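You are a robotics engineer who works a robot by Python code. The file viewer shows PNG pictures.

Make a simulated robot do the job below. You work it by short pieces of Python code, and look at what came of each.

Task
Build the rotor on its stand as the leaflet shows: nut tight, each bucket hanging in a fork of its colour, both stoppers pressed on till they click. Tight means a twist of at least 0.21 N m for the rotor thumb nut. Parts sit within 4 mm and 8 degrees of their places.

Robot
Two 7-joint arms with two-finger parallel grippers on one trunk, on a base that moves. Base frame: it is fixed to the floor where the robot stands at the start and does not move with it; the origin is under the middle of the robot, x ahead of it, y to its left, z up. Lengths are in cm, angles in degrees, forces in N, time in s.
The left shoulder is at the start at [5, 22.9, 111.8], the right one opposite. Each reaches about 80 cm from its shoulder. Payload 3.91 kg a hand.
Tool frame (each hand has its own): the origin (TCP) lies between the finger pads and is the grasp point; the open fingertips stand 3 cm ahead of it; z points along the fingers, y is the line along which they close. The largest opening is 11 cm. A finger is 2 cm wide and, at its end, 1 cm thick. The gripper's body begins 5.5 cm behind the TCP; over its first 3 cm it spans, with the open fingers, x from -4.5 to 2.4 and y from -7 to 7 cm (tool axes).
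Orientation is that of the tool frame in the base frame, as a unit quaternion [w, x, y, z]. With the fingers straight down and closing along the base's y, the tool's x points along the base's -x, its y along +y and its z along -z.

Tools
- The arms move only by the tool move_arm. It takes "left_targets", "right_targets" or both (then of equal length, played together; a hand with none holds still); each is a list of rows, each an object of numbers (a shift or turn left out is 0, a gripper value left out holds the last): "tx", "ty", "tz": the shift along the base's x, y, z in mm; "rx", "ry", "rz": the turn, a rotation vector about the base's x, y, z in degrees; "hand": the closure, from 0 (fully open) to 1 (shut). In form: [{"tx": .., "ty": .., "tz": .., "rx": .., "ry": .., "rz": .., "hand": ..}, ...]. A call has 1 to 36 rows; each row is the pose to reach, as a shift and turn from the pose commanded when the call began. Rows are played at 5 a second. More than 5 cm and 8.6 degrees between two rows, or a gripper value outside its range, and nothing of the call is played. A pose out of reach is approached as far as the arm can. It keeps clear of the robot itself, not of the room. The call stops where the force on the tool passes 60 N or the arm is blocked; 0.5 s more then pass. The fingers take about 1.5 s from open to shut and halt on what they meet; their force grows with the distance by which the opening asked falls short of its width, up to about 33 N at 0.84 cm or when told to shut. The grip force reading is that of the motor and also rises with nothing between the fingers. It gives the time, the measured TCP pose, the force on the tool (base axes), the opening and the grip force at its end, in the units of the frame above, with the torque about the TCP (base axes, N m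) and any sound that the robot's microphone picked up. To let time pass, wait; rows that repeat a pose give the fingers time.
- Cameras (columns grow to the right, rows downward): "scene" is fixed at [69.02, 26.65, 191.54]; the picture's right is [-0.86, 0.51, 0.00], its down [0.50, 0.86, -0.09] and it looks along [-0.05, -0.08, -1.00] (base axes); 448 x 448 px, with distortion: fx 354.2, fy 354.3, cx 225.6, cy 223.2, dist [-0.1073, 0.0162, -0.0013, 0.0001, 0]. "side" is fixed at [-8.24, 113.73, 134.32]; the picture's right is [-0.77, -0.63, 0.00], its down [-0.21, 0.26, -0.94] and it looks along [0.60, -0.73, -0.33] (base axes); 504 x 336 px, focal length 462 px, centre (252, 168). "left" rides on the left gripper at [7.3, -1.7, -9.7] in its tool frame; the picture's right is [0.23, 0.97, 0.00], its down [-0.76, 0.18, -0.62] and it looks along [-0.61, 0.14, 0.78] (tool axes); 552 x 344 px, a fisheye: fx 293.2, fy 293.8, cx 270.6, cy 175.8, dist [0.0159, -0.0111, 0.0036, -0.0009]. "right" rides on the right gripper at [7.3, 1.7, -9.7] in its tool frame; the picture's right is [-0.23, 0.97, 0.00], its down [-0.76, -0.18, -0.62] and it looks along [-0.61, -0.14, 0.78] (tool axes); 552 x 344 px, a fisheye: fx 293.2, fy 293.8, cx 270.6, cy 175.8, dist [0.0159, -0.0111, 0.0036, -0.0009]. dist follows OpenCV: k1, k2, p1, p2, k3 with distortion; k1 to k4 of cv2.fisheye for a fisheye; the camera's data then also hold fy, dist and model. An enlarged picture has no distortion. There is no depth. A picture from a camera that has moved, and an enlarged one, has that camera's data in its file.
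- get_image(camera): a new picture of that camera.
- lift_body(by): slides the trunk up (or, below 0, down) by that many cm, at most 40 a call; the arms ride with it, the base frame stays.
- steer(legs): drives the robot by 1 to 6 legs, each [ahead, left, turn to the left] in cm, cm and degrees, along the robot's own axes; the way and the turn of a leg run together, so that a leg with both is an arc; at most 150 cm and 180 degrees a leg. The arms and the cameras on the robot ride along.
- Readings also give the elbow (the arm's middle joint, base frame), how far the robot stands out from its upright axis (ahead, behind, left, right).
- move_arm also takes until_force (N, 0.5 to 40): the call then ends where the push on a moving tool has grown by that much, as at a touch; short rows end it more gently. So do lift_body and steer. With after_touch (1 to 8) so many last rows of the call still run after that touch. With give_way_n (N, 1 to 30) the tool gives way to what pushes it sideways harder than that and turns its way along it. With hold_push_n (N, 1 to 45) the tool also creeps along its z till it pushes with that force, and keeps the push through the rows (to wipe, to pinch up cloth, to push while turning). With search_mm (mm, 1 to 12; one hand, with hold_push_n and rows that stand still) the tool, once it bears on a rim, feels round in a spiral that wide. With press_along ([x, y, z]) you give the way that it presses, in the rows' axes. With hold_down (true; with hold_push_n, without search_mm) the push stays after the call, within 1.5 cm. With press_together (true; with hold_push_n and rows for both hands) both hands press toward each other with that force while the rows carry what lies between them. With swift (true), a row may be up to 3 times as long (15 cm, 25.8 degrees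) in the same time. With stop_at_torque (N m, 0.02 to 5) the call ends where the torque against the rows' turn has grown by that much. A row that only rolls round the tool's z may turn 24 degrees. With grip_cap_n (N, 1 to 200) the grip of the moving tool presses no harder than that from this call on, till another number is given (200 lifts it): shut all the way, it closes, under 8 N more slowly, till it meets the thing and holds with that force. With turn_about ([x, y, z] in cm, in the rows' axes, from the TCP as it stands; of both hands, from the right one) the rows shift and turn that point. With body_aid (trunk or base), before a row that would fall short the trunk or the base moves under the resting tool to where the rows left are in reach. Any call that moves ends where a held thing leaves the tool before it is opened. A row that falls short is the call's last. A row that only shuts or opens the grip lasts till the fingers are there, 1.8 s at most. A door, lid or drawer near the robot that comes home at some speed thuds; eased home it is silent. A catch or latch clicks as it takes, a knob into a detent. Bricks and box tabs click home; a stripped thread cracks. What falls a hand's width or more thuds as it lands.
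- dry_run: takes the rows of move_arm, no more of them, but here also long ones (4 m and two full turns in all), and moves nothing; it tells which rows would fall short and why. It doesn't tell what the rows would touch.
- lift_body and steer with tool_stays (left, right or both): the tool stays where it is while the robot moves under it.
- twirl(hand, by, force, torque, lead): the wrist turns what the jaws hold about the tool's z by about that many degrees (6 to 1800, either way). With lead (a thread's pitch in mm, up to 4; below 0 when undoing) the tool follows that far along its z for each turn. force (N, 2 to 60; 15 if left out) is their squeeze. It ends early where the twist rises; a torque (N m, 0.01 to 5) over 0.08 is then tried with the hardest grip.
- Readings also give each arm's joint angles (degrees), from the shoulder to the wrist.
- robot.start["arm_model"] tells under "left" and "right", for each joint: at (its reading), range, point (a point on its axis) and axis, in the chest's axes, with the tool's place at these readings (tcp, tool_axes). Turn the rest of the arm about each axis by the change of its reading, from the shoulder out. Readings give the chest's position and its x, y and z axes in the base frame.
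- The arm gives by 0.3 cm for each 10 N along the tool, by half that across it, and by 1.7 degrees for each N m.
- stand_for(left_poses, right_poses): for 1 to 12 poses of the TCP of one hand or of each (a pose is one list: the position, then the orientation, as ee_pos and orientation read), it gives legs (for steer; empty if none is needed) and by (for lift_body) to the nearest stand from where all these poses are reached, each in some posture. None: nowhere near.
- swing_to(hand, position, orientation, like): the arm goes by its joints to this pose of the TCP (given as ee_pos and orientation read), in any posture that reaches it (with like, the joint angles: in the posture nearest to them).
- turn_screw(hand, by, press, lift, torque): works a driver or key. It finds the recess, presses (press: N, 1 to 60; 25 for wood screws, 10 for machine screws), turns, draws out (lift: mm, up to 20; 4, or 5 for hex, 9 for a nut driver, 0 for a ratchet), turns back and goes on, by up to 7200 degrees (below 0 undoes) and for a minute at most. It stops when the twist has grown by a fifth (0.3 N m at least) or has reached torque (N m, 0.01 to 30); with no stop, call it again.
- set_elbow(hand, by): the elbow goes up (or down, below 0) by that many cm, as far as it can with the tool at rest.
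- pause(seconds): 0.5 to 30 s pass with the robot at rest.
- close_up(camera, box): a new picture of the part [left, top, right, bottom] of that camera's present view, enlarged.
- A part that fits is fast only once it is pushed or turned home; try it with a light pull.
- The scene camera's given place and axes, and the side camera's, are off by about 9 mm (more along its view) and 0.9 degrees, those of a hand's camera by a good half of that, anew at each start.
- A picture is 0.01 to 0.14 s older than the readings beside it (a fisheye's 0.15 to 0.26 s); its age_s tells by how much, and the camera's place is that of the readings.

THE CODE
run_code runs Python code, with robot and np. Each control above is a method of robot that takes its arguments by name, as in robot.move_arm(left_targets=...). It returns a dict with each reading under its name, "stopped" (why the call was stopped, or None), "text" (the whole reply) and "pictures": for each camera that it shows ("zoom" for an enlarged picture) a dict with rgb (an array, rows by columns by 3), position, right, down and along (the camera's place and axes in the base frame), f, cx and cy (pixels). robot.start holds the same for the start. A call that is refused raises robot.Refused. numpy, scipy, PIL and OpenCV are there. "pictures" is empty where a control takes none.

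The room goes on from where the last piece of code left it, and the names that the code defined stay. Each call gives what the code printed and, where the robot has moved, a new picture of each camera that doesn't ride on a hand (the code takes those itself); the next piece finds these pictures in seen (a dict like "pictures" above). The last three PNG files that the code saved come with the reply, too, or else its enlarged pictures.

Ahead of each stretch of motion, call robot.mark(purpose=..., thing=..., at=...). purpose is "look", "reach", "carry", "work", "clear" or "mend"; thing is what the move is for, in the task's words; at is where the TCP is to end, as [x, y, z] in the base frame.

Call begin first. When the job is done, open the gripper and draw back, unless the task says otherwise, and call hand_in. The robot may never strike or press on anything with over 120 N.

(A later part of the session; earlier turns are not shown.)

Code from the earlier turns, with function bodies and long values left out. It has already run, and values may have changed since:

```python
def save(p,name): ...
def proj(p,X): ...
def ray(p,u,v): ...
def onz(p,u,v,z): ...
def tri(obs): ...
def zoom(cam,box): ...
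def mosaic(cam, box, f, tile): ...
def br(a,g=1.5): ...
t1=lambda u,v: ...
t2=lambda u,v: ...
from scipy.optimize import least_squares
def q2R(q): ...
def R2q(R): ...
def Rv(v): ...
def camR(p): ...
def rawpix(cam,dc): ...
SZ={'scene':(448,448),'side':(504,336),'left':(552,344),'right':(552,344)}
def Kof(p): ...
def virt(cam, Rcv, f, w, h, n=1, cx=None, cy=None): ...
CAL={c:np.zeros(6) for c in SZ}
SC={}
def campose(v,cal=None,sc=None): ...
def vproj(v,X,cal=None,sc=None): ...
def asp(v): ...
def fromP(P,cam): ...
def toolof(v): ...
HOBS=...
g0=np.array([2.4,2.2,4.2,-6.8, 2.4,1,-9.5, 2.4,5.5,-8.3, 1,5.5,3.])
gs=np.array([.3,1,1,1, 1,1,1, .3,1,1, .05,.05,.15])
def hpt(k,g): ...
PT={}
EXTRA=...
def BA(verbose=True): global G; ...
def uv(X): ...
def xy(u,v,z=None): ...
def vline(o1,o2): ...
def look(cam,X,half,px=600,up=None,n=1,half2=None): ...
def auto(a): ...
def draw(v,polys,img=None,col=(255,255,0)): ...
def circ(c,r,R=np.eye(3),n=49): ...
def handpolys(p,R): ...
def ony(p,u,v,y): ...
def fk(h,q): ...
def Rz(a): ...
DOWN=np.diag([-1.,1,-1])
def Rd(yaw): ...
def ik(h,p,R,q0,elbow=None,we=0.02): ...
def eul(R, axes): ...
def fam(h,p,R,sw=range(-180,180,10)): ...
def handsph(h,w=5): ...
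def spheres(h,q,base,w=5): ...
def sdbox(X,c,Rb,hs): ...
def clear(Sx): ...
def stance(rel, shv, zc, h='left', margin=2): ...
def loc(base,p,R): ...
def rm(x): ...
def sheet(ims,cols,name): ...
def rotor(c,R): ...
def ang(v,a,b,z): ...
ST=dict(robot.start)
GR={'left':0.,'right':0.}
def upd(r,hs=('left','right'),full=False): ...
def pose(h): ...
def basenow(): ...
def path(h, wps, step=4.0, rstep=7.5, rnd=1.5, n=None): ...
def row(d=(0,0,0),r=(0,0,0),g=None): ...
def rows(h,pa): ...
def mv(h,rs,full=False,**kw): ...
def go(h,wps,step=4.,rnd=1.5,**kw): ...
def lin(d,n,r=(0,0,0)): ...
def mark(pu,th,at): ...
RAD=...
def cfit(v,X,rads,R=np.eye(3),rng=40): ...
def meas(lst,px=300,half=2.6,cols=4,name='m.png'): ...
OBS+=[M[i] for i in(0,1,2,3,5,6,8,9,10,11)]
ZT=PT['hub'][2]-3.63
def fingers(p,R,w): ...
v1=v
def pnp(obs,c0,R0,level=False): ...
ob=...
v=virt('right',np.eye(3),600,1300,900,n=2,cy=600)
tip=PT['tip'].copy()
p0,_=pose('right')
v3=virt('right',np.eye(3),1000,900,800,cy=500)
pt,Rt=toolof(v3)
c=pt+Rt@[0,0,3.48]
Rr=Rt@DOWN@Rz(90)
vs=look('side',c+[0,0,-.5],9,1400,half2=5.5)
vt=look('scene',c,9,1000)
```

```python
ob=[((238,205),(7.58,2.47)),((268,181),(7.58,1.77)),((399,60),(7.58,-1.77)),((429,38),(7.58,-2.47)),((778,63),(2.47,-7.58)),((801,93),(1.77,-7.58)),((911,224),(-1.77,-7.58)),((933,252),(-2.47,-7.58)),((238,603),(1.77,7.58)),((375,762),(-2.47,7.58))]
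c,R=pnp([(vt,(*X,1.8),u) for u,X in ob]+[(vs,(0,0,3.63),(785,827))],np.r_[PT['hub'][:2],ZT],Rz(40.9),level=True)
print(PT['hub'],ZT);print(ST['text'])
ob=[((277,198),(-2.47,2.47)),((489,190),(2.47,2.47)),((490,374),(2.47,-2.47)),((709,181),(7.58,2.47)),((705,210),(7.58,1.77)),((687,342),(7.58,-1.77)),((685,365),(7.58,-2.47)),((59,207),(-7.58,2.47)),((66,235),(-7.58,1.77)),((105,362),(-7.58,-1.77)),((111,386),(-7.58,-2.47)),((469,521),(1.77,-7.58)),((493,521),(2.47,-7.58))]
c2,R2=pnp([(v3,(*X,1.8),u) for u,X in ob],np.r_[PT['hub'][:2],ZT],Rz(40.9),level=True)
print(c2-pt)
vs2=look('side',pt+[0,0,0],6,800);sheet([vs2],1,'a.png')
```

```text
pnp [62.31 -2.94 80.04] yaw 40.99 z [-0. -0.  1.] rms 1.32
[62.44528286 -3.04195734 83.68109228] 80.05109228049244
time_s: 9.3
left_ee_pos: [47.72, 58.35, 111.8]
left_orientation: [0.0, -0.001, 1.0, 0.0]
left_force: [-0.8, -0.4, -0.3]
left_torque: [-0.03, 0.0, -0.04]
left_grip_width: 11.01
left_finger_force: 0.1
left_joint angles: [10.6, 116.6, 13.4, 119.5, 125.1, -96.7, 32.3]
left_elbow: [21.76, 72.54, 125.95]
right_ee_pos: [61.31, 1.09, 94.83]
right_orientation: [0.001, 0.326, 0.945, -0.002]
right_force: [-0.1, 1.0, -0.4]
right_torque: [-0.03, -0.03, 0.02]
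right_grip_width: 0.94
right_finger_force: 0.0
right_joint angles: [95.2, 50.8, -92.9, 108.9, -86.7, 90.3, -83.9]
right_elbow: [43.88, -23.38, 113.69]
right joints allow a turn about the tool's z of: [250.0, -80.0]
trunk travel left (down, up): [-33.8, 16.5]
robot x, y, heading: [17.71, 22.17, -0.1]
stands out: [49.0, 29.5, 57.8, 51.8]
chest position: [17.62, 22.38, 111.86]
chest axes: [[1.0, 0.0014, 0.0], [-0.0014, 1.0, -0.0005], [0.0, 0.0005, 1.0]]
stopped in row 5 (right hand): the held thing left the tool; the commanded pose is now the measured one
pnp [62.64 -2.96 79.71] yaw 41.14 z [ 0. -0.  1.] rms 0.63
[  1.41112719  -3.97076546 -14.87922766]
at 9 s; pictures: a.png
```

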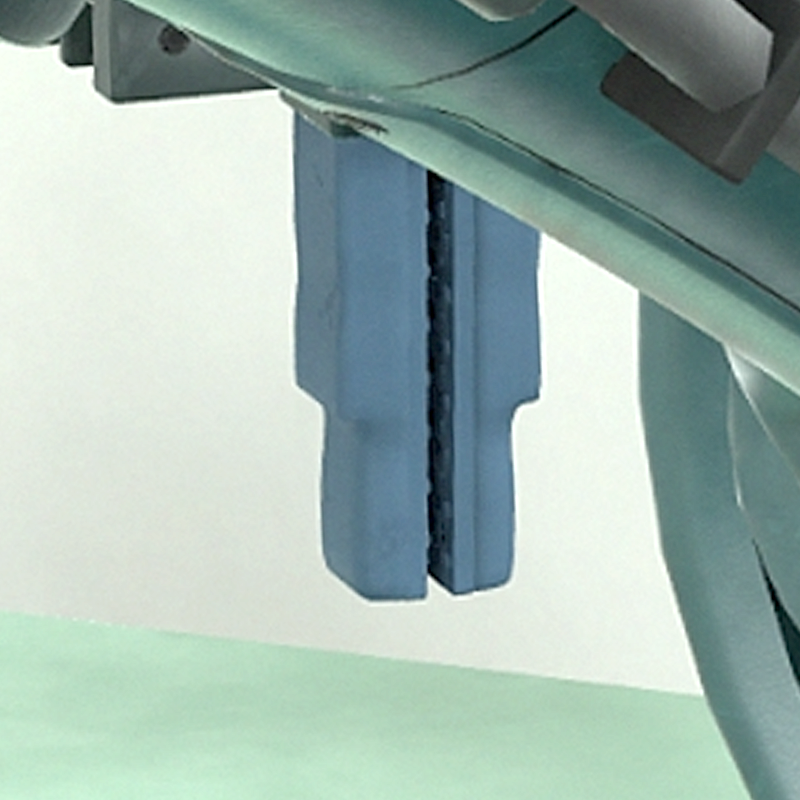

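```python
p0,_=pose('right');GR['right']=1-0.94/11
g=p0+[1.38,-3.97,-9.87]
mark('mend','rotor',g)
go('right',[(g+[0,0,3.5],None,5.0),(g,None,None)],step=3)
vs2=look('side',[62.3,-2.94,83],5,700)
mv('right',[row(g=1),row(g=1),row(g=1)],full=False)
vs3=look('side',[62.3,-2.94,83],5,700);sheet([vs2,vs3],2,'a.png')
```

```text
t 11.2 stopped None base [17.71, 22.17, -0.1] chest [17.63, 22.34, 111.87] {"right joints allow a turn about the tool's z of": [260.0, -80.0]}
  right [62.63, -2.95, 85.01] yaw -37.9 z [-0.002 -0.006 -1.   ] F [0.4, -0.2, 0.5] T [-0.01, 0.01, -0.02] w 4.99 0.1 q [84.4, 53.6, -97.3, 103.3, -96.0, 79.7, -91.5]
t 12.4 stopped None base [17.71, 22.17, -0.1] chest [17.62, 22.34, 111.87] {'left_mean force': [-0.01, 0.06, -0.09], 'right_mean force': [-0.01, 0.07, 0.13], "right joints allow a turn about the tool's z of": [260.0, -80.0]}
  right [62.62, -2.94, 84.99] yaw -37.9 z [-0.002 -0.006 -1.   ] F [0.3, -0.1, -1.2] T [0.01, 0.02, 0.02] w 3.12 32.9 q [84.4, 53.6, -97.3, 103.3, -96.0, 79.6, -91.5]
at 12 s; pictures: scene, side, a.png
```

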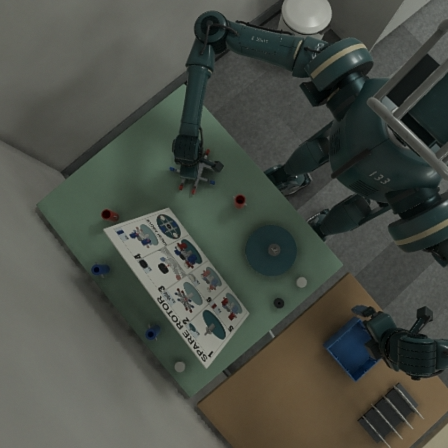

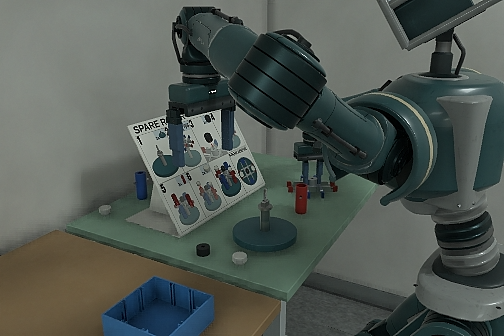

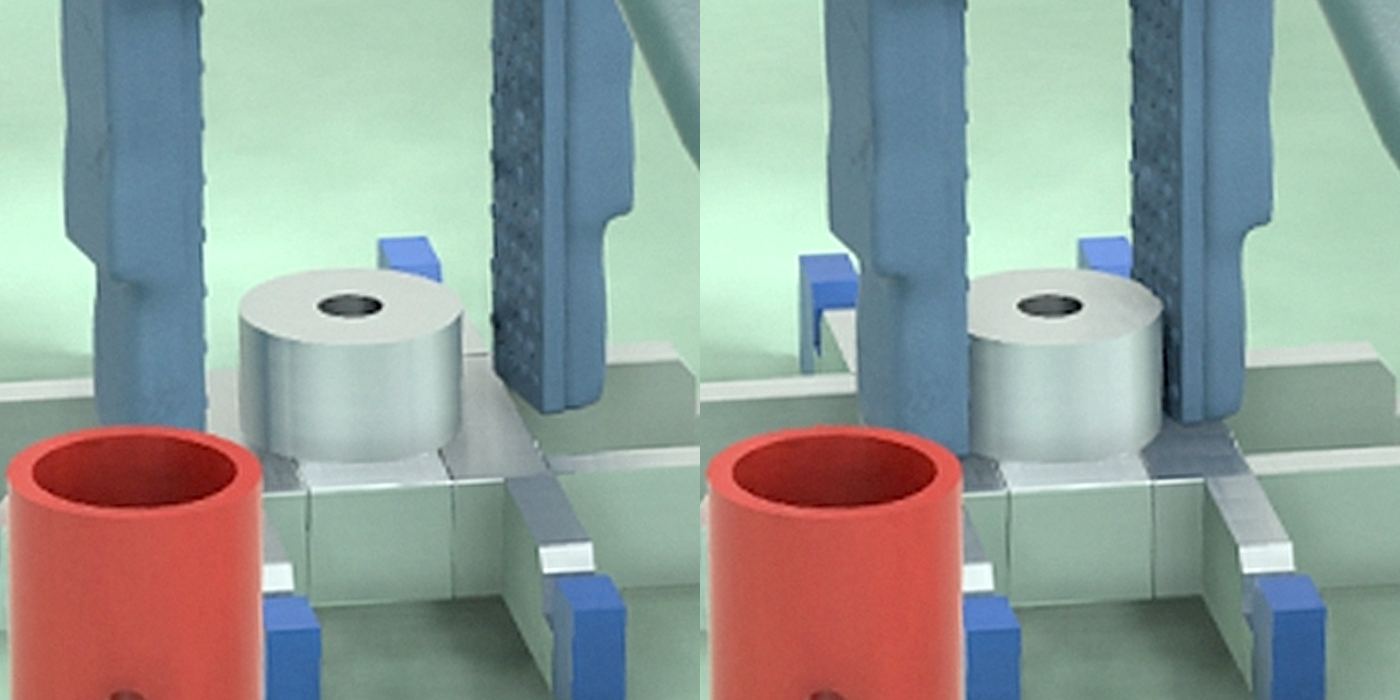

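```python
mark('carry','rotor',[tip[0],tip[1],93.6])
mv('right',[row((0,0,z)) for z in(.1,.25,.45,.7,.9,1,1,1,1)])
vs3=look('side',[62.3,-2.94,83],5,700);sheet([vs3],1,'a.png')
```

```text
t 14.3 stopped None base [17.71, 22.17, -0.1] chest [17.64, 22.33, 111.87] {'left_mean force': [-0.03, -0.07, 0.04], 'right_mean force': [-0.09, 0.08, -2.57], "right joints allow a turn about the tool's z of": [260.0, -80.0]}
  right [62.59, -3.07, 85.81] yaw -37.9 z [-0.002 -0.006 -1.   ] F [-0.4, 0.4, -1.8] T [-0.03, -0.05, -0.02] w 3.12 33.1 q [85.3, 53.9, -96.6, 103.8, -95.2, 80.9, -91.5]
at 14 s; pictures: scene, side, a.png
```

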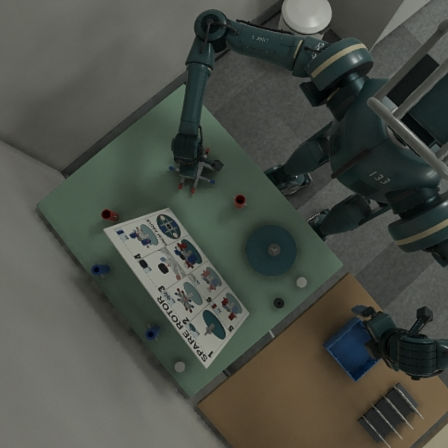

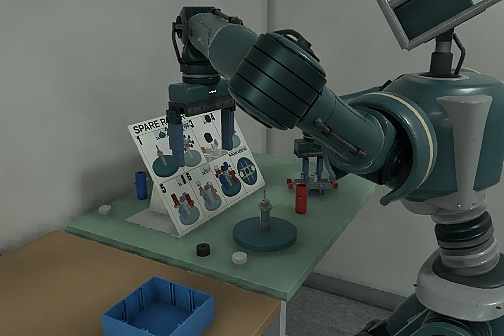

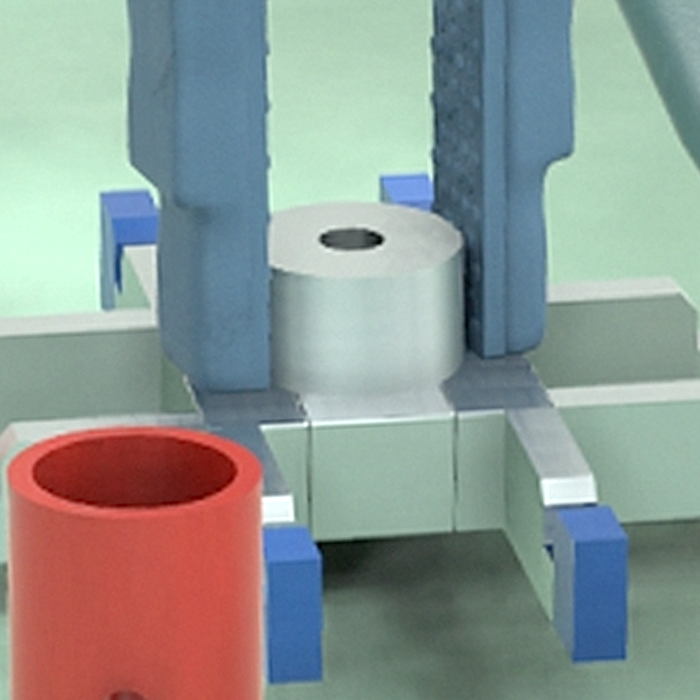

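```python
p0,_=pose('right')
pa=path('right',[(p0+[0,0,3],None,None),([61.5,1,97],Rd(-27),None),([55.6,25,100],Rd(13),None),([tip[0]+.15,tip[1],99.5],Rd(-37.9+54.9),None)],step=2.4,rstep=5)
mv('right',rows('right',pa))
v3=virt('right',np.eye(3),1000,900,800,cy=500);pt,Rt=toolof(v3);print(pt)
c=pt+Rt@[0,0,5.05];Rr=Rz(95.9)
vs=look('side',c+[0,0,-.5],9,1400,half2=5.5);vt=look('scene',c,9,1000)
sheet([draw(vs,[circ(c+Rr@[0,0,3.63],1.6),circ(tip,.3)])],1,'a.png');sheet([vt],1,'b.png');sheet([draw(v3,[circ(PT['collar'],1.78)])],1,'c.png')
```

```text
t 19.2 stopped None base [17.71, 22.17, -0.1] chest [17.64, 22.34, 111.81] {"right joints allow a turn about the tool's z of": [310.0, -60.0]}
  right [54.73, 31.47, 99.59] yaw 16.9 z [ 0.004  0.003 -1.   ] F [0.1, -0.1, -1.6] T [0.01, 0.0, 0.01] w 3.12 33.3 q [99.2, 0.0, -87.2, 90.4, -80.9, 92.5, -106.0]
[54.695273   31.5376499  99.50647246]
at 19 s; pictures: scene, side, a.png, b.png, c.png
```

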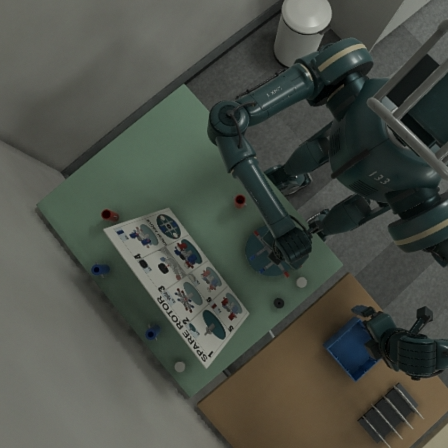

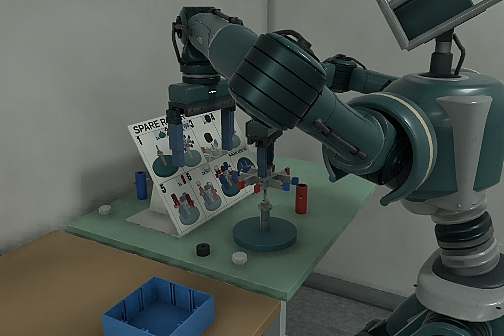

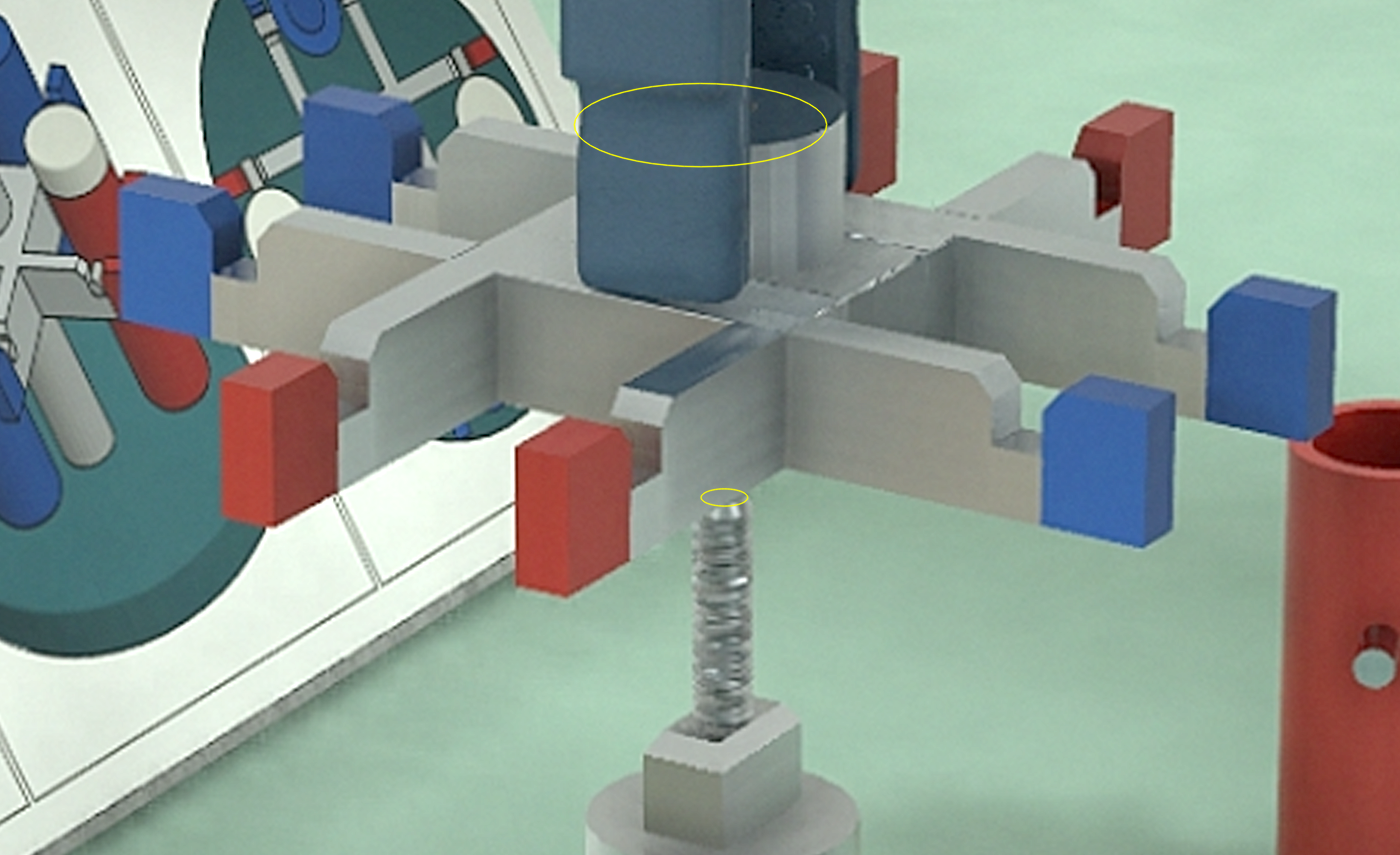

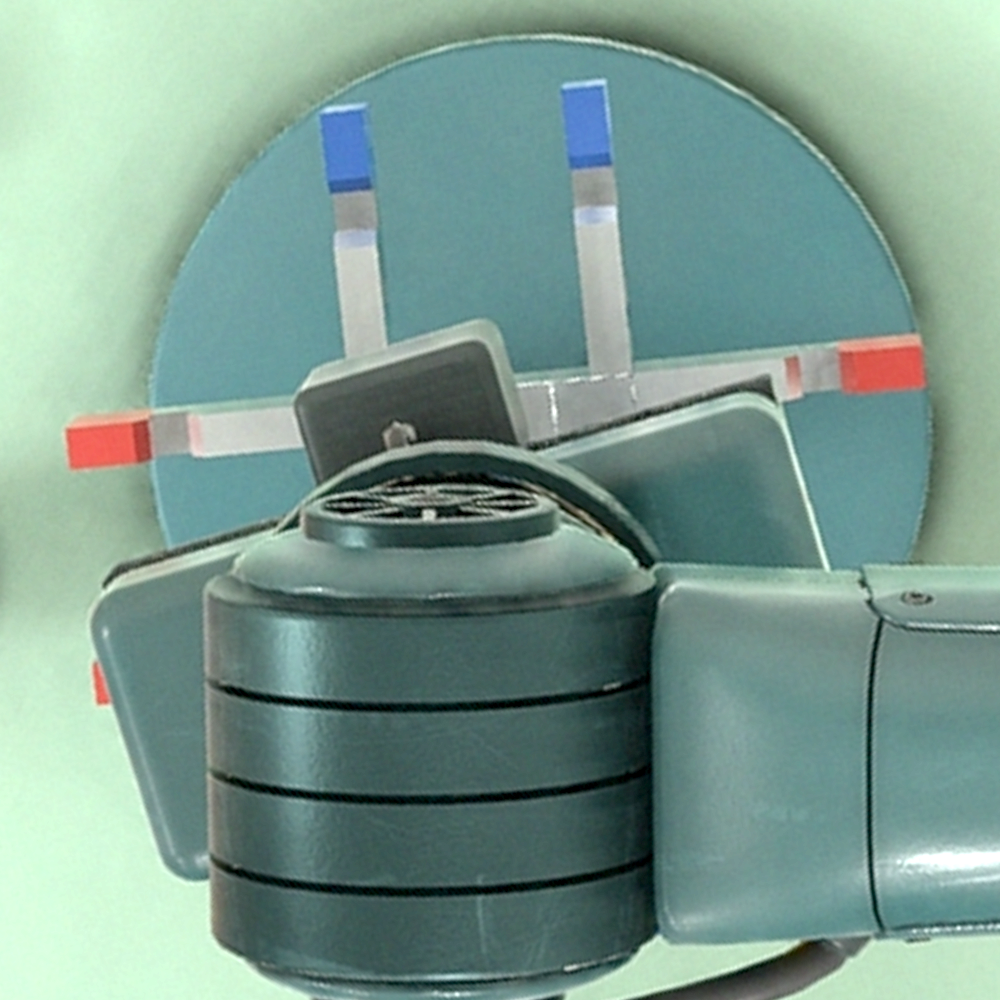

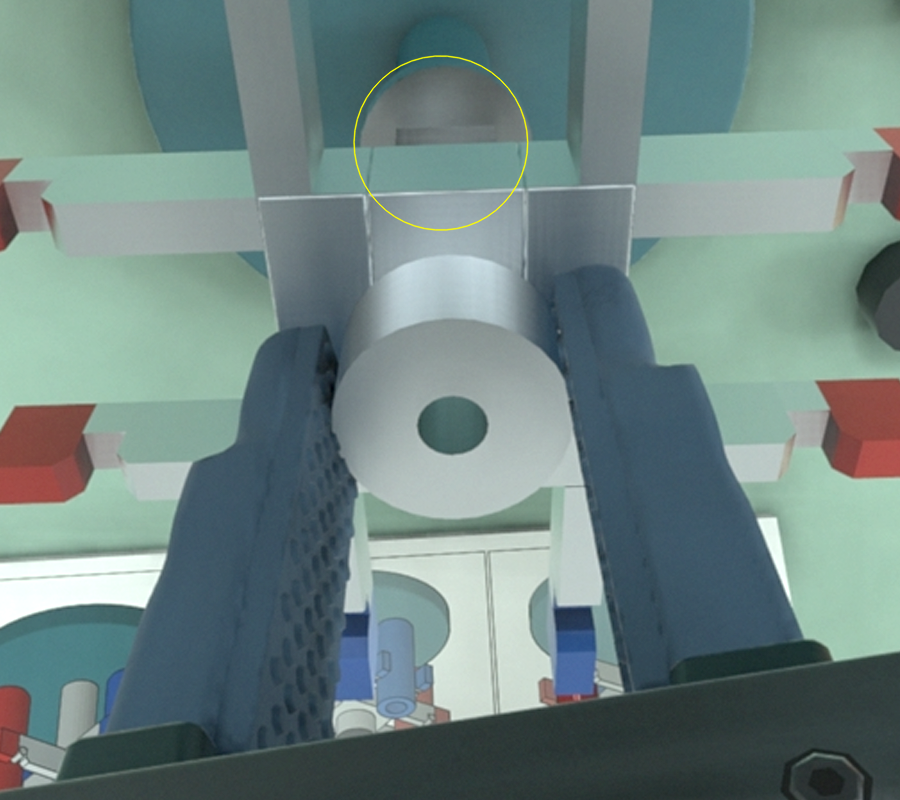

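```python
L_,a_,b_,h_=7.58,1.77,2.47,1.8
os_=[((221,381),(L_,-b_,h_)),((274,392),(L_,-a_,h_)),((223,517),(L_,-b_,0)),((274,528),(L_,-a_,0)),((515,443),(L_,a_,h_)),((568,455),(L_,b_,h_)),((516,586),(L_,a_,0)),((568,598),(L_,b_,0)),((1144,408),(b_,L_,h_)),((1176,392),(a_,L_,h_)),((1143,548),(b_,L_,0)),((1305,303),(-a_,L_,h_)),((1337,289),(-b_,L_,h_)),((119,188),(b_,-L_,h_)),((147,174),(a_,-L_,h_)),((304,98),(-a_,-L_,h_)),((333,85),(-b_,-L_,h_)),((1173,111),(-L_,b_,h_)),((1127,101),(-L_,a_,h_)),((898,56),(-L_,-a_,h_))]
ot_=[((321,112),(b_,-L_,h_)),((362,108),(a_,-L_,h_)),((562,88),(-a_,-L_,h_)),((603,85),(-b_,-L_,h_)),((66,430),(L_,-b_,h_)),((70,469),(L_,-a_,h_)),((921,346),(-L_,-b_,h_)),((925,385),(-L_,-a_,h_)),((93,663),(L_,a_,h_)),((97,703),(L_,b_,h_))]
c,Rr=pnp([(vs,X,u) for u,X in os_]+[(vt,X,u) for u,X in ot_],c,Rz(95.9))
print(tip,PT['collar'],c-tip,Rt.T@(c-pt))
```

```text
pnp [54.55 31.36 94.72] yaw 95.83 z [ 0.0009 -0.0073  1.    ] rms 1.83
[54.42123159 31.42142712 93.0254063 ] [54.41897574 31.42386861 88.5415839 ] [ 0.12960401 -0.05994093  1.69382792] [ 0.20789592 -0.13058549  4.78636318]
at 19 s; pictures: none, as the robot has not moved
```

```python
zs=[.4,.9,1.4,1.9,2.4,2.9,3.3,3.6,3.9,4.25,4.6,4.85,5.1,5.35,5.6,5.8,6.0,6.12,6.24,6.36,6.48]
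mv('right',[row(np.r_[np.array([-.14,.08])*min(1,(i+1)/2),-z],(-.4*min(1,(i+1)/2),0,.1)) for i,z in enumerate(zs)],until_force=4.5)
vs=look('side',PT['collar']+[0,0,1.5],9,1400,half2=5.5)
v3=look('right',tip,3,500)
sheet([draw(vs,rotor(PT['collar'],Rz(95.9)))],1,'a.png');sheet([v3],1,'b.png')
```

```text
t 24.1 stopped stopped in row 21 (right hand): the force on the tool changed by as much as was asked; the commanded pose now lies on the row's line, as far along as the tool got base [17.71, 22.17, -0.1] chest [17.65, 22.33, 111.81] {"right joints allow a turn about the tool's z of": [280.0, -60.0], 'stopped in row 21 (right hand)': "the force on the tool changed by as much as was asked; the commanded pose now lies on the row's line, as far along as the tool got"}
  right [54.5, 31.58, 93.29] yaw 16.9 z [-0.001 -0.006 -1.   ] F [1.2, -1.8, -0.8] T [-0.01, -0.06, -0.03] w 3.09 32.5 q [93.7, -0.4, -92.6, 91.7, -86.4, 87.6, -105.0]
at 24 s; pictures: scene, side, a.png, b.png
```

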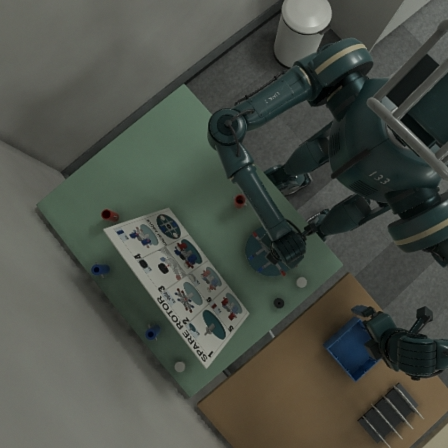

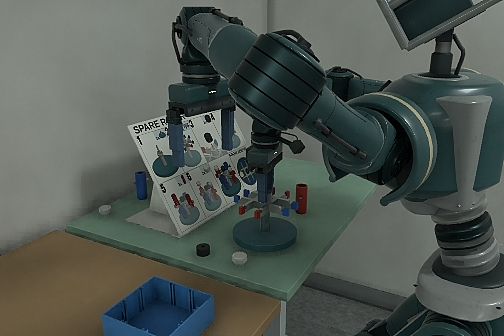

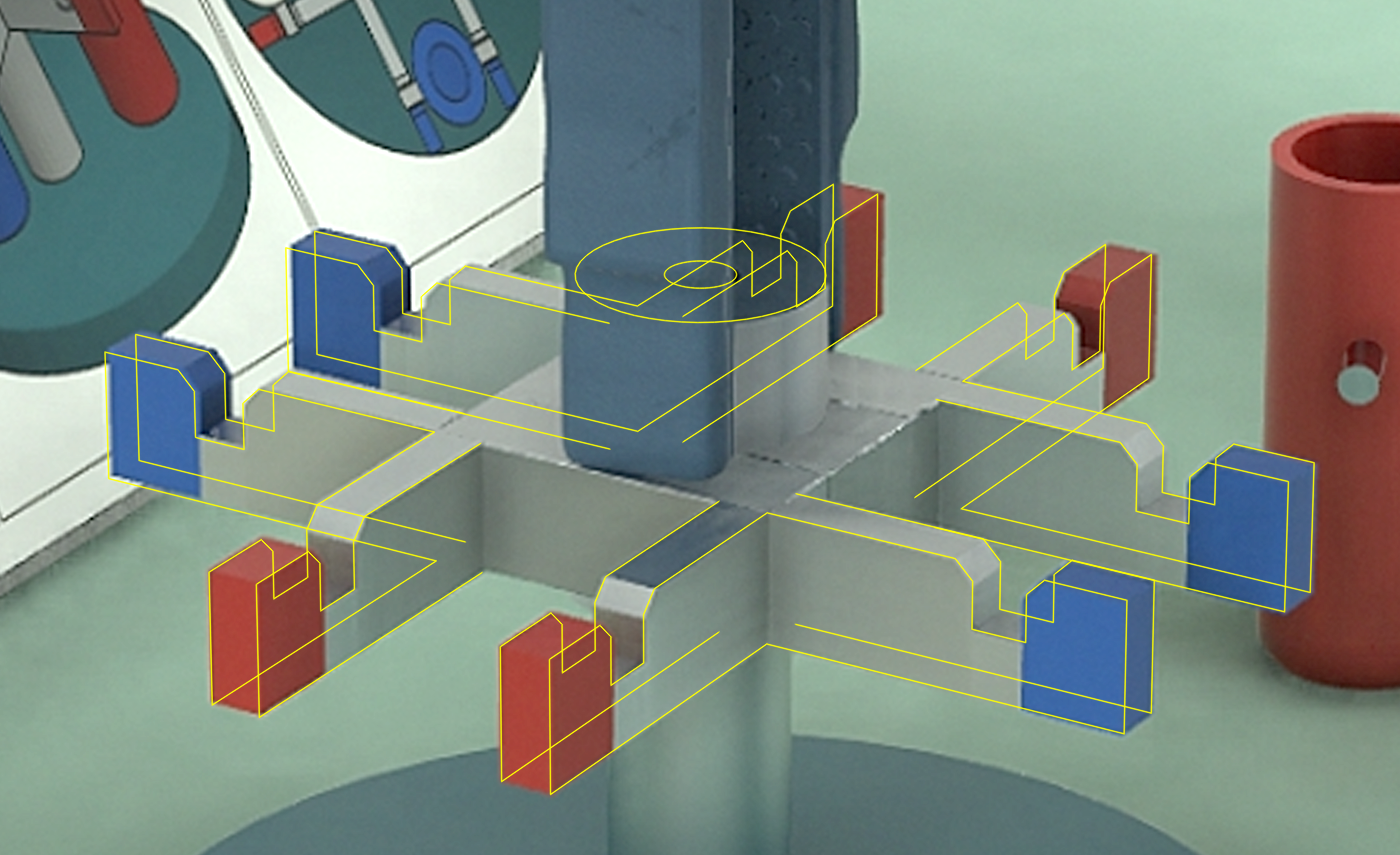

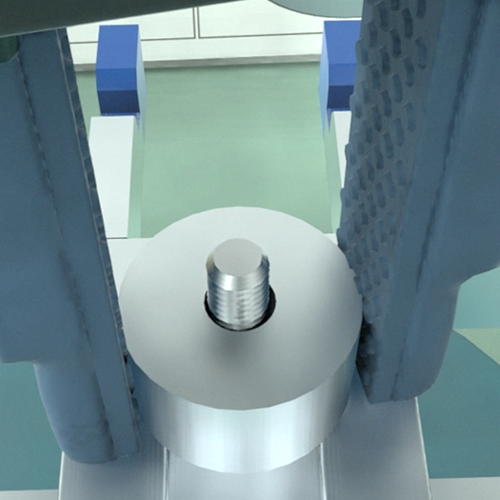

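```python
p0,_=pose('right')
mark('clear','rotor',[47,4,103])
pa=path('right',[(p0+[0,0,6],None,None),([47,4,103],None,None)])
mv('right',[row(g=1-5.2/11)]+rows('right',pa))
nut=PT['nut'].copy();g=np.r_[nut[:2],nut[2]-1.8+3.35]
F=[q for a,q in fam('left',*loc(basenow(),g+[0,0,4],Rd(-3.5)),sw=[78]) if q[5]<0 and q[1]<90];print(F)
mark('reach','rotor thumb nut',g)
upd(robot.swing_to(hand='left',position=list(map(float,g+[0,0,4])),orientation=R2q(Rd(-3.5)),like=list(map(float,F[0]))),('left',))
PT['hub2']=PT['collar']+[0,0,3.63];RAD['hub2']=[1.6]
M=meas([('left','nut'),('scene','hub2'),('side','hub2'),('right','hub2'),('scene','tip'),('side','tip'),('right','tip')])
pt,Rt=toolof(M[0][1]);print(pt)
vs=look('side',pt+[0,0,2],9,900);sheet([draw(vs,fingers(pt,Rt,11))],1,'a.png')
```

```text
t 27.6 stopped None base [17.71, 22.17, -0.1] chest [17.62, 22.33, 111.86] {"right joints allow a turn about the tool's z of": [290.0, -60.0]}
  right [46.89, 4.19, 102.91] yaw 16.9 z [ 0.001 -0.004 -1.   ] F [0.5, -0.5, 0.6] T [0.03, 0.0, 0.01] w 5.19 0.0 q [101.1, 54.8, -77.6, 135.5, -70.0, 100.4, -113.7]
[array([  98.05175119,   54.11285513, -110.21684052,  109.70054981,   89.88216887,  -75.5408539 ,   51.18349753])]
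t 31.6 stopped None base [17.71, 22.17, -0.1] chest [17.46, 22.29, 111.64] {}
  left [60.61, 46.79, 87.45] yaw -3.4 z [-0.002  0.004 -1.   ] F [-0.1, 0.3, 0.3] T [0.02, -0.02, 0.01] w 11.01 0.0 q [95.4, 54.6, -106.4, 109.5, 88.8, -77.8, 51.1]
0 left nut [-18.8  -8. ]
1 scene hub2 [-0.   3.6]
2 side hub2 [1.6 2.2]
3 right hub2 [ 8.  -4.2]
4 scene tip [13. -4.]
5 side tip [-1.2 -0.6]
6 right tip [11.  -7.2]
[60.63333787 46.92944033 87.49787335]
at 32 s; pictures: scene, side, m.png, a.png
```

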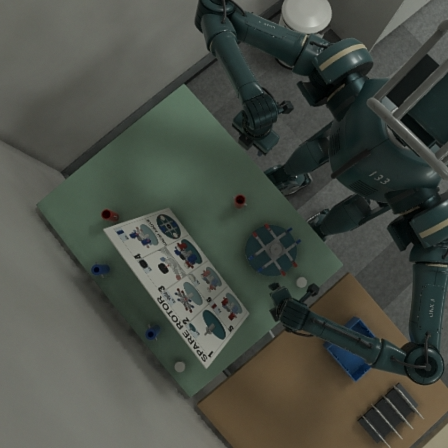

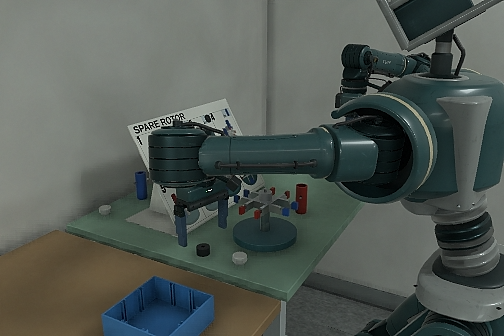

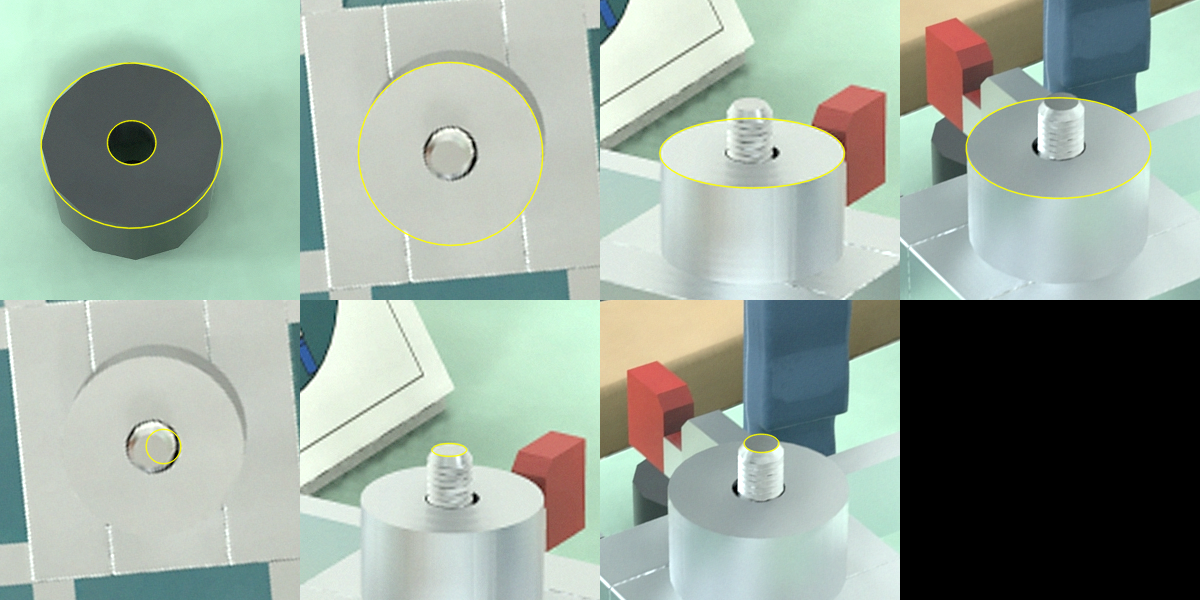

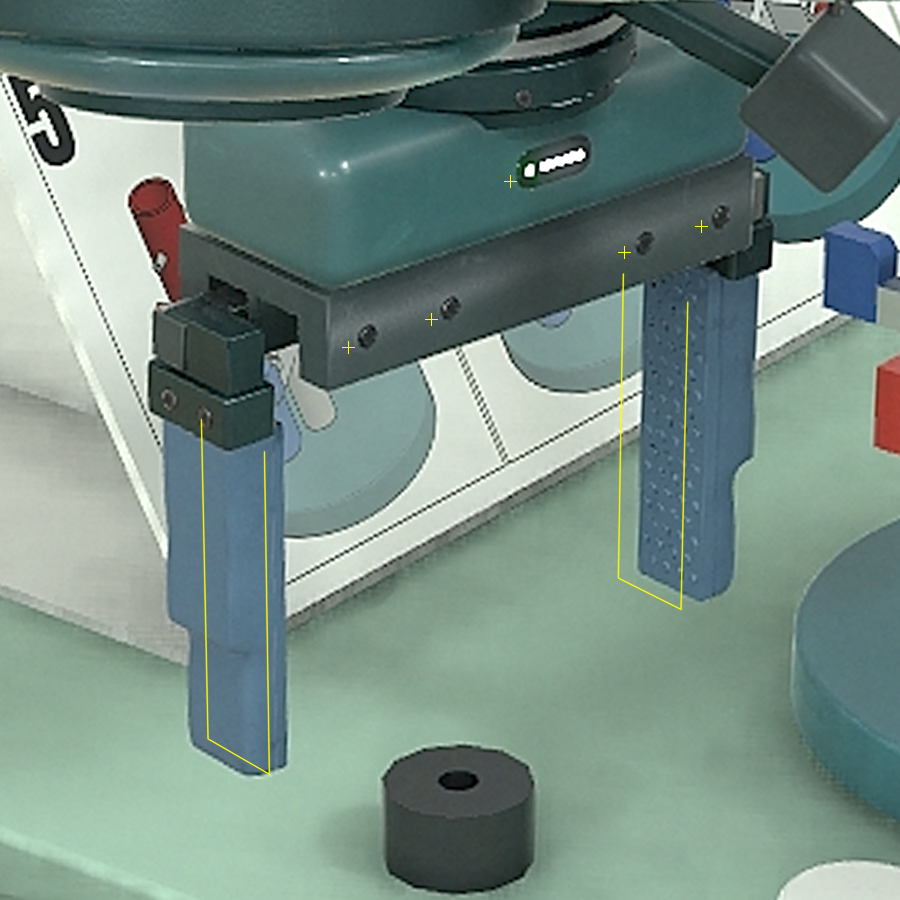

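```python
hv=M[0][1]
OBS+=[M[i] for i in(0,1,2,3,6)]+[('hub',v1,(566,425.5),1.5)]
HOBS+=[(k,vs,u,hv,1.5) for k,u in[('s+2',(367,336)),('s+1',(450,308)),('s-1',(644,242)),('s-2',(721,216)),('led',(529,171)),('f-m',(639,570)),('f-p',(701,601))]]
M2=meas([('left','hub2'),('left','tip')])
def BA(verbose=True):
    global G
    names=sorted({o[0] for o in OBS})
    sts=sorted({(o[1]['cam'],o[1]['stn']) for o in OBS if o[1]['cam'] in('left','right')}|{(o[3]['cam'],o[3]['stn']) for o in HOBS})
    cams=list(SZ)
    def un(x):
        cal={c:x[6*i:6*i+6] for i,c in enumerate(cams)};g=x[24:37];n=37
        sc={s:x[n+6*i:n+6*i+6] for i,s in enumerate(sts)};n+=6*len(sts)
        return cal,g,sc,{k:x[n+3*i:n+3*i+3] for i,k in enumerate(names)}
    def res(x):
        cal,g,sc,P=un(x);r=[]
        for k,v,uv,s in OBS: r+=list((vproj(v,P[k],cal,sc)-uv)/s)
        for k,v,uv,hv,s in HOBS:
            p,R=toolof(hv);X=p+R@hpt(k,g);c=sc[(hv['cam'],hv['stn'])]
            X=hv['p0']+c[:3]+Rv(c[3:])@(X-hv['p0'])
            r+=list((vproj(v,X,cal,sc)-uv)/s)
        for c in cams: r+=list(cal[c]/(np.array([.6,.6,1,.6,.6,.6])*(1 if c in('scene','side') else .55)))
        r+=list((g-g0)/gs)
        for s in sts: r+=list(sc[s]/[.09,.09,.09,.2,.2,.2])
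        for e in EXTRA: r+=list(e(P))
        return np.array(r)
    x0=np.concatenate([CAL[c] for c in cams]+[G]+[SC.get(s,np.zeros(6)) for s in sts]+[PT[k] for k in names])
    o=least_squares(res,x0,loss='soft_l1',f_scale=2,max_nfev=15)
    cal,G,sc,P=un(o.x);CAL.update(cal);SC.update(sc);PT.update(P)
    print('cost',o.cost,len(o.fun)-len(o.x))
    if verbose:
        for c in cams: print(c,cal[c].round(2))
        print(G.round(2))
        for s in sts: print(s,sc[s].round(2))
    for i,ob in enumerate(OBS+HOBS):
        e=o.fun[2*i:2*i+2]
        if np.abs(e).max()>2: print('res',ob[0],ob[1]['cam'],ob[1]['stn'],e.round(1))
def truetool(hv):
    p,R=toolof(hv);c=SC.get((hv['cam'],hv['stn']),np.zeros(6));return hv['p0']+c[:3]+Rv(c[3:])@(p-hv['p0']),Rv(c[3:])@R
BA();print({k:PT[k].round(2) for k in('tip','collar','nut','hub','hub2','red1','blue1','tabNL')});print(truetool(hv)[0])
```

```text
0 left hub2 [-41. -41.]
1 left tip [-41. -41.]
cost 30.395848700878048 147
scene [ 0.6  -0.41 -0.44  0.54  0.07 -0.37]
side [-0.25  0.18  0.88  0.08  0.29  0.16]
left [-0.13  0.51 -0.12  0.01 -0.13 -0.5 ]
right [-0.22  0.06  0.03  0.17  0.77  0.16]
[ 2.34  2.52  4.59 -6.39  2.48  0.65 -8.78  2.29  5.49 -7.4   0.95  5.57  3.02]
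('left', 0) [-0.03 -0.01 -0.07 -0.04  0.03  0.06]
('left', 1) [ 0.04  0.06 -0.01  0.14 -0.03  0.19]
('left', 11) [-0.05 -0.11  0.04 -0.    0.05 -0.16]
('right', 0) [ 0.02 -0.02  0.06  0.04 -0.04 -0.02]
('right', 1) [ 0.11  0.16 -0.01  0.04 -0.12  0.11]
('right', 2) [-0.03 -0.05  0.01 -0.07  0.03 -0.03]
('right', 11) [-0.04  0.   -0.03 -0.06  0.1   0.1 ]
res st1 right 0 [1.  2.1]
{'tip': array([54.54, 31.59, 92.95]), 'collar': array([54.54, 31.59, 88.44]), 'nut': array([60.7 , 46.98, 81.77]), 'hub': array([62.68, -3.03, 83.55]), 'hub2': array([54.48, 31.59, 92.06]), 'red1': array([55.65, 13.72, 87.94]), 'blue1': array([98.06, 34.89, 87.94]), 'tabNL': array([36.74, 47.3 , 79.86])}
[60.57680771 46.79691831 87.52916545]
at 32 s; pictures: m.png
```

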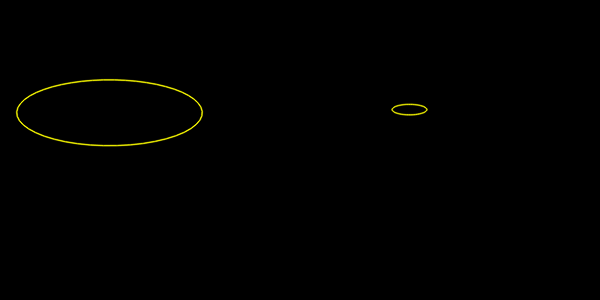

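```python
ZT=79.93
d=np.array([.12,.18,-4.23])
mv('left',[row(d*s,g=1-w/11) for s,w in[(.12,9),(.35,7.5),(.6,6),(.85,5),(1,4.5)]]+[row(d,g=1),row(d,g=1)])
assert 2.8<ST['left_grip_width']<3.3
tip=PT['tip'].copy();p0,_=pose('left')
mark('carry','rotor thumb nut',[tip[0],tip[1],96.2])
pa=path('left',[(p0+[0,0,7],None,None),([59,43,97.5],None,None),([55.6,34,98.6],None,None),([tip[0],tip[1],97.6],None,None)],step=2.6)
mv('left',[row((0,0,.25))]+rows('left',pa))
p0,R0=pose('left');PT['nutH']=p0+R0@[0,0,1.55];RAD['nutH']=RAD['nut']
M=meas([('left','nutH'),('right','nutH'),('side','nutH'),('left','hub2'),('right','hub2'),('side','hub2'),('right','tip'),('side','tip')],px=400,half=3.2)
```

```text
t 33.9 stopped None base [17.71, 22.17, -0.1] chest [17.46, 22.29, 111.64] {'left_mean force': [0.35, 0.64, 0.24], 'right_mean force': [0.22, -0.36, -0.01], "left joints allow a turn about the tool's z of": [220.0, -120.0]}
  left [60.64, 46.99, 83.23] yaw -3.3 z [-0.004  0.002 -1.   ] F [0.3, 0.0, 0.6] T [0.0, 0.0, -0.01] w 3.0 32.8 q [90.2, 53.4, -107.9, 107.2, 84.7, -73.3, 51.1]
t 37.2 stopped None base [17.71, 22.17, -0.1] chest [17.52, 22.31, 111.82] {"left joints allow a turn about the tool's z of": [250.0, -120.0]}
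  left [54.57, 31.55, 97.57] yaw -3.3 z [-0.004  0.002 -1.   ] F [-0.1, -0.2, -0.3] T [0.0, -0.01, -0.03] w 3.0 33.0 q [105.7, 33.5, -97.8, 116.9, 102.2, -85.2, 78.6]
0 left nutH [ 10.  -10.2]
1 right nutH [  9.8 -34. ]
2 side nutH [  1.8 -12.2]
3 left hub2 [34.2 17. ]
4 right hub2 [ 9.6 -5. ]
5 side hub2 [-0.6 -0.2]
6 right tip [-10.8 -39. ]
7 side tip [-5.4 12.4]
at 37 s; pictures: scene, side, m.png
```

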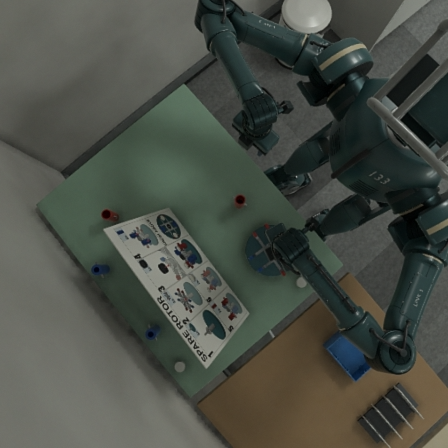

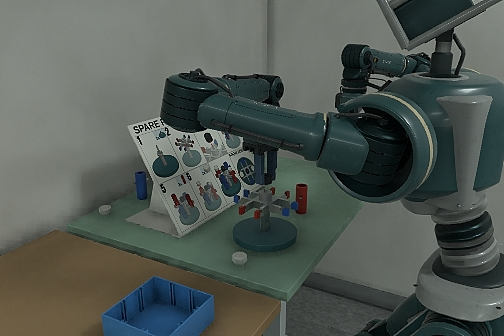

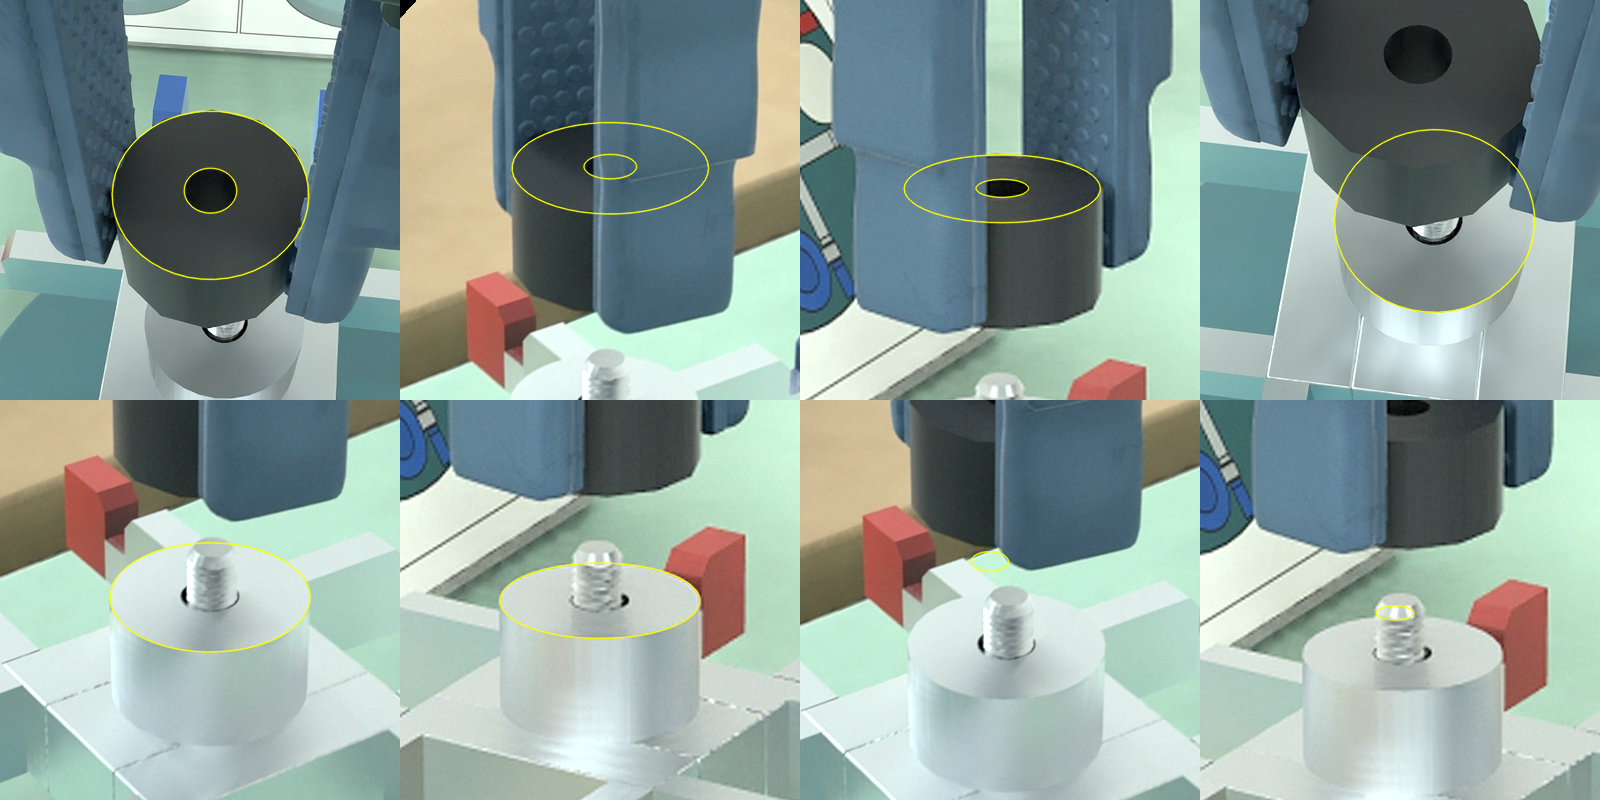

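```python
def azfix(obs):
    A=[];b=[]
    for v,u in obs:
        p=asp(v);d=ray(p,*u)[:2];n=np.array([-d[1],d[0]])/np.linalg.norm(d);A.append(n);b.append(n@p['position'][:2])
    A=np.array(A);b=np.array(b);x=np.linalg.lstsq(A,b,rcond=None)[0];return x,(A@x-b).round(3)
n_=azfix([(M[i][1],M[i][2]) for i in range(3)]);s_=azfix([(M[0][1],(225,323)),(M[1][1],(205,358)),(M[2][1],(198.5,379))])
print(n_,s_,s_[0]-n_[0])
X,e=tri([(asp(M[i][1]),*M[i][2]) for i in (0,2)]);print(X,e)
pt,Rt=toolof(M[0][1]);print(pt,Rt.T@(onz(asp(M[0][1]),*M[0][2],pt[2]-1.5)-pt))
print(onz(asp(M[0][1]),225,323,92.06),onz(asp(M[0][1]),*M[0][2],96.15))
vs=look('side',tip+[0,0,1.2],3,700);vr=look('right',tip+[0,0,1.2],3,700);vl=look('left',tip+[0,0,1.8],3,700);sheet([vs,vr,vl],3,'a.png')
```

```text
(array([54.65065138, 31.40251754]), array([-0.008,  0.008,  0.007])) (array([54.6628512 , 31.21290943]), array([ 0.171, -0.165, -0.151])) [ 0.01219982 -0.18960811]
[54.66331239 31.40824189 96.17783317] [0.024266947366060533, 0.024266947366080843]
[54.65231326 31.40316781 97.64366074] [-0.06193163  0.01719524  1.49988866]
[54.25261861 30.98033564 92.06      ] [54.7069538  31.42170025 96.15      ]
at 37 s; pictures: none, as the robot has not moved
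```

```python
M=meas([('left','nutH'),('right','nutH'),('side','nutH')],px=600,half=4.0)
for c_ in SZ: print(c_,robot.get_image(camera=c_)['pictures'][c_]['age_s'])
print(toolof(M[0][1])[0])
```

```text
0 left nutH [ 12.2 -12.2]
1 right nutH [ 12.2 -41. ]
2 side nutH [  3.  -14.8]
scene 0.034
side 0.044
left 0.234
right 0.2
[54.65231326 31.40316781 97.64366074]
at 37 s; pictures: m.png
```

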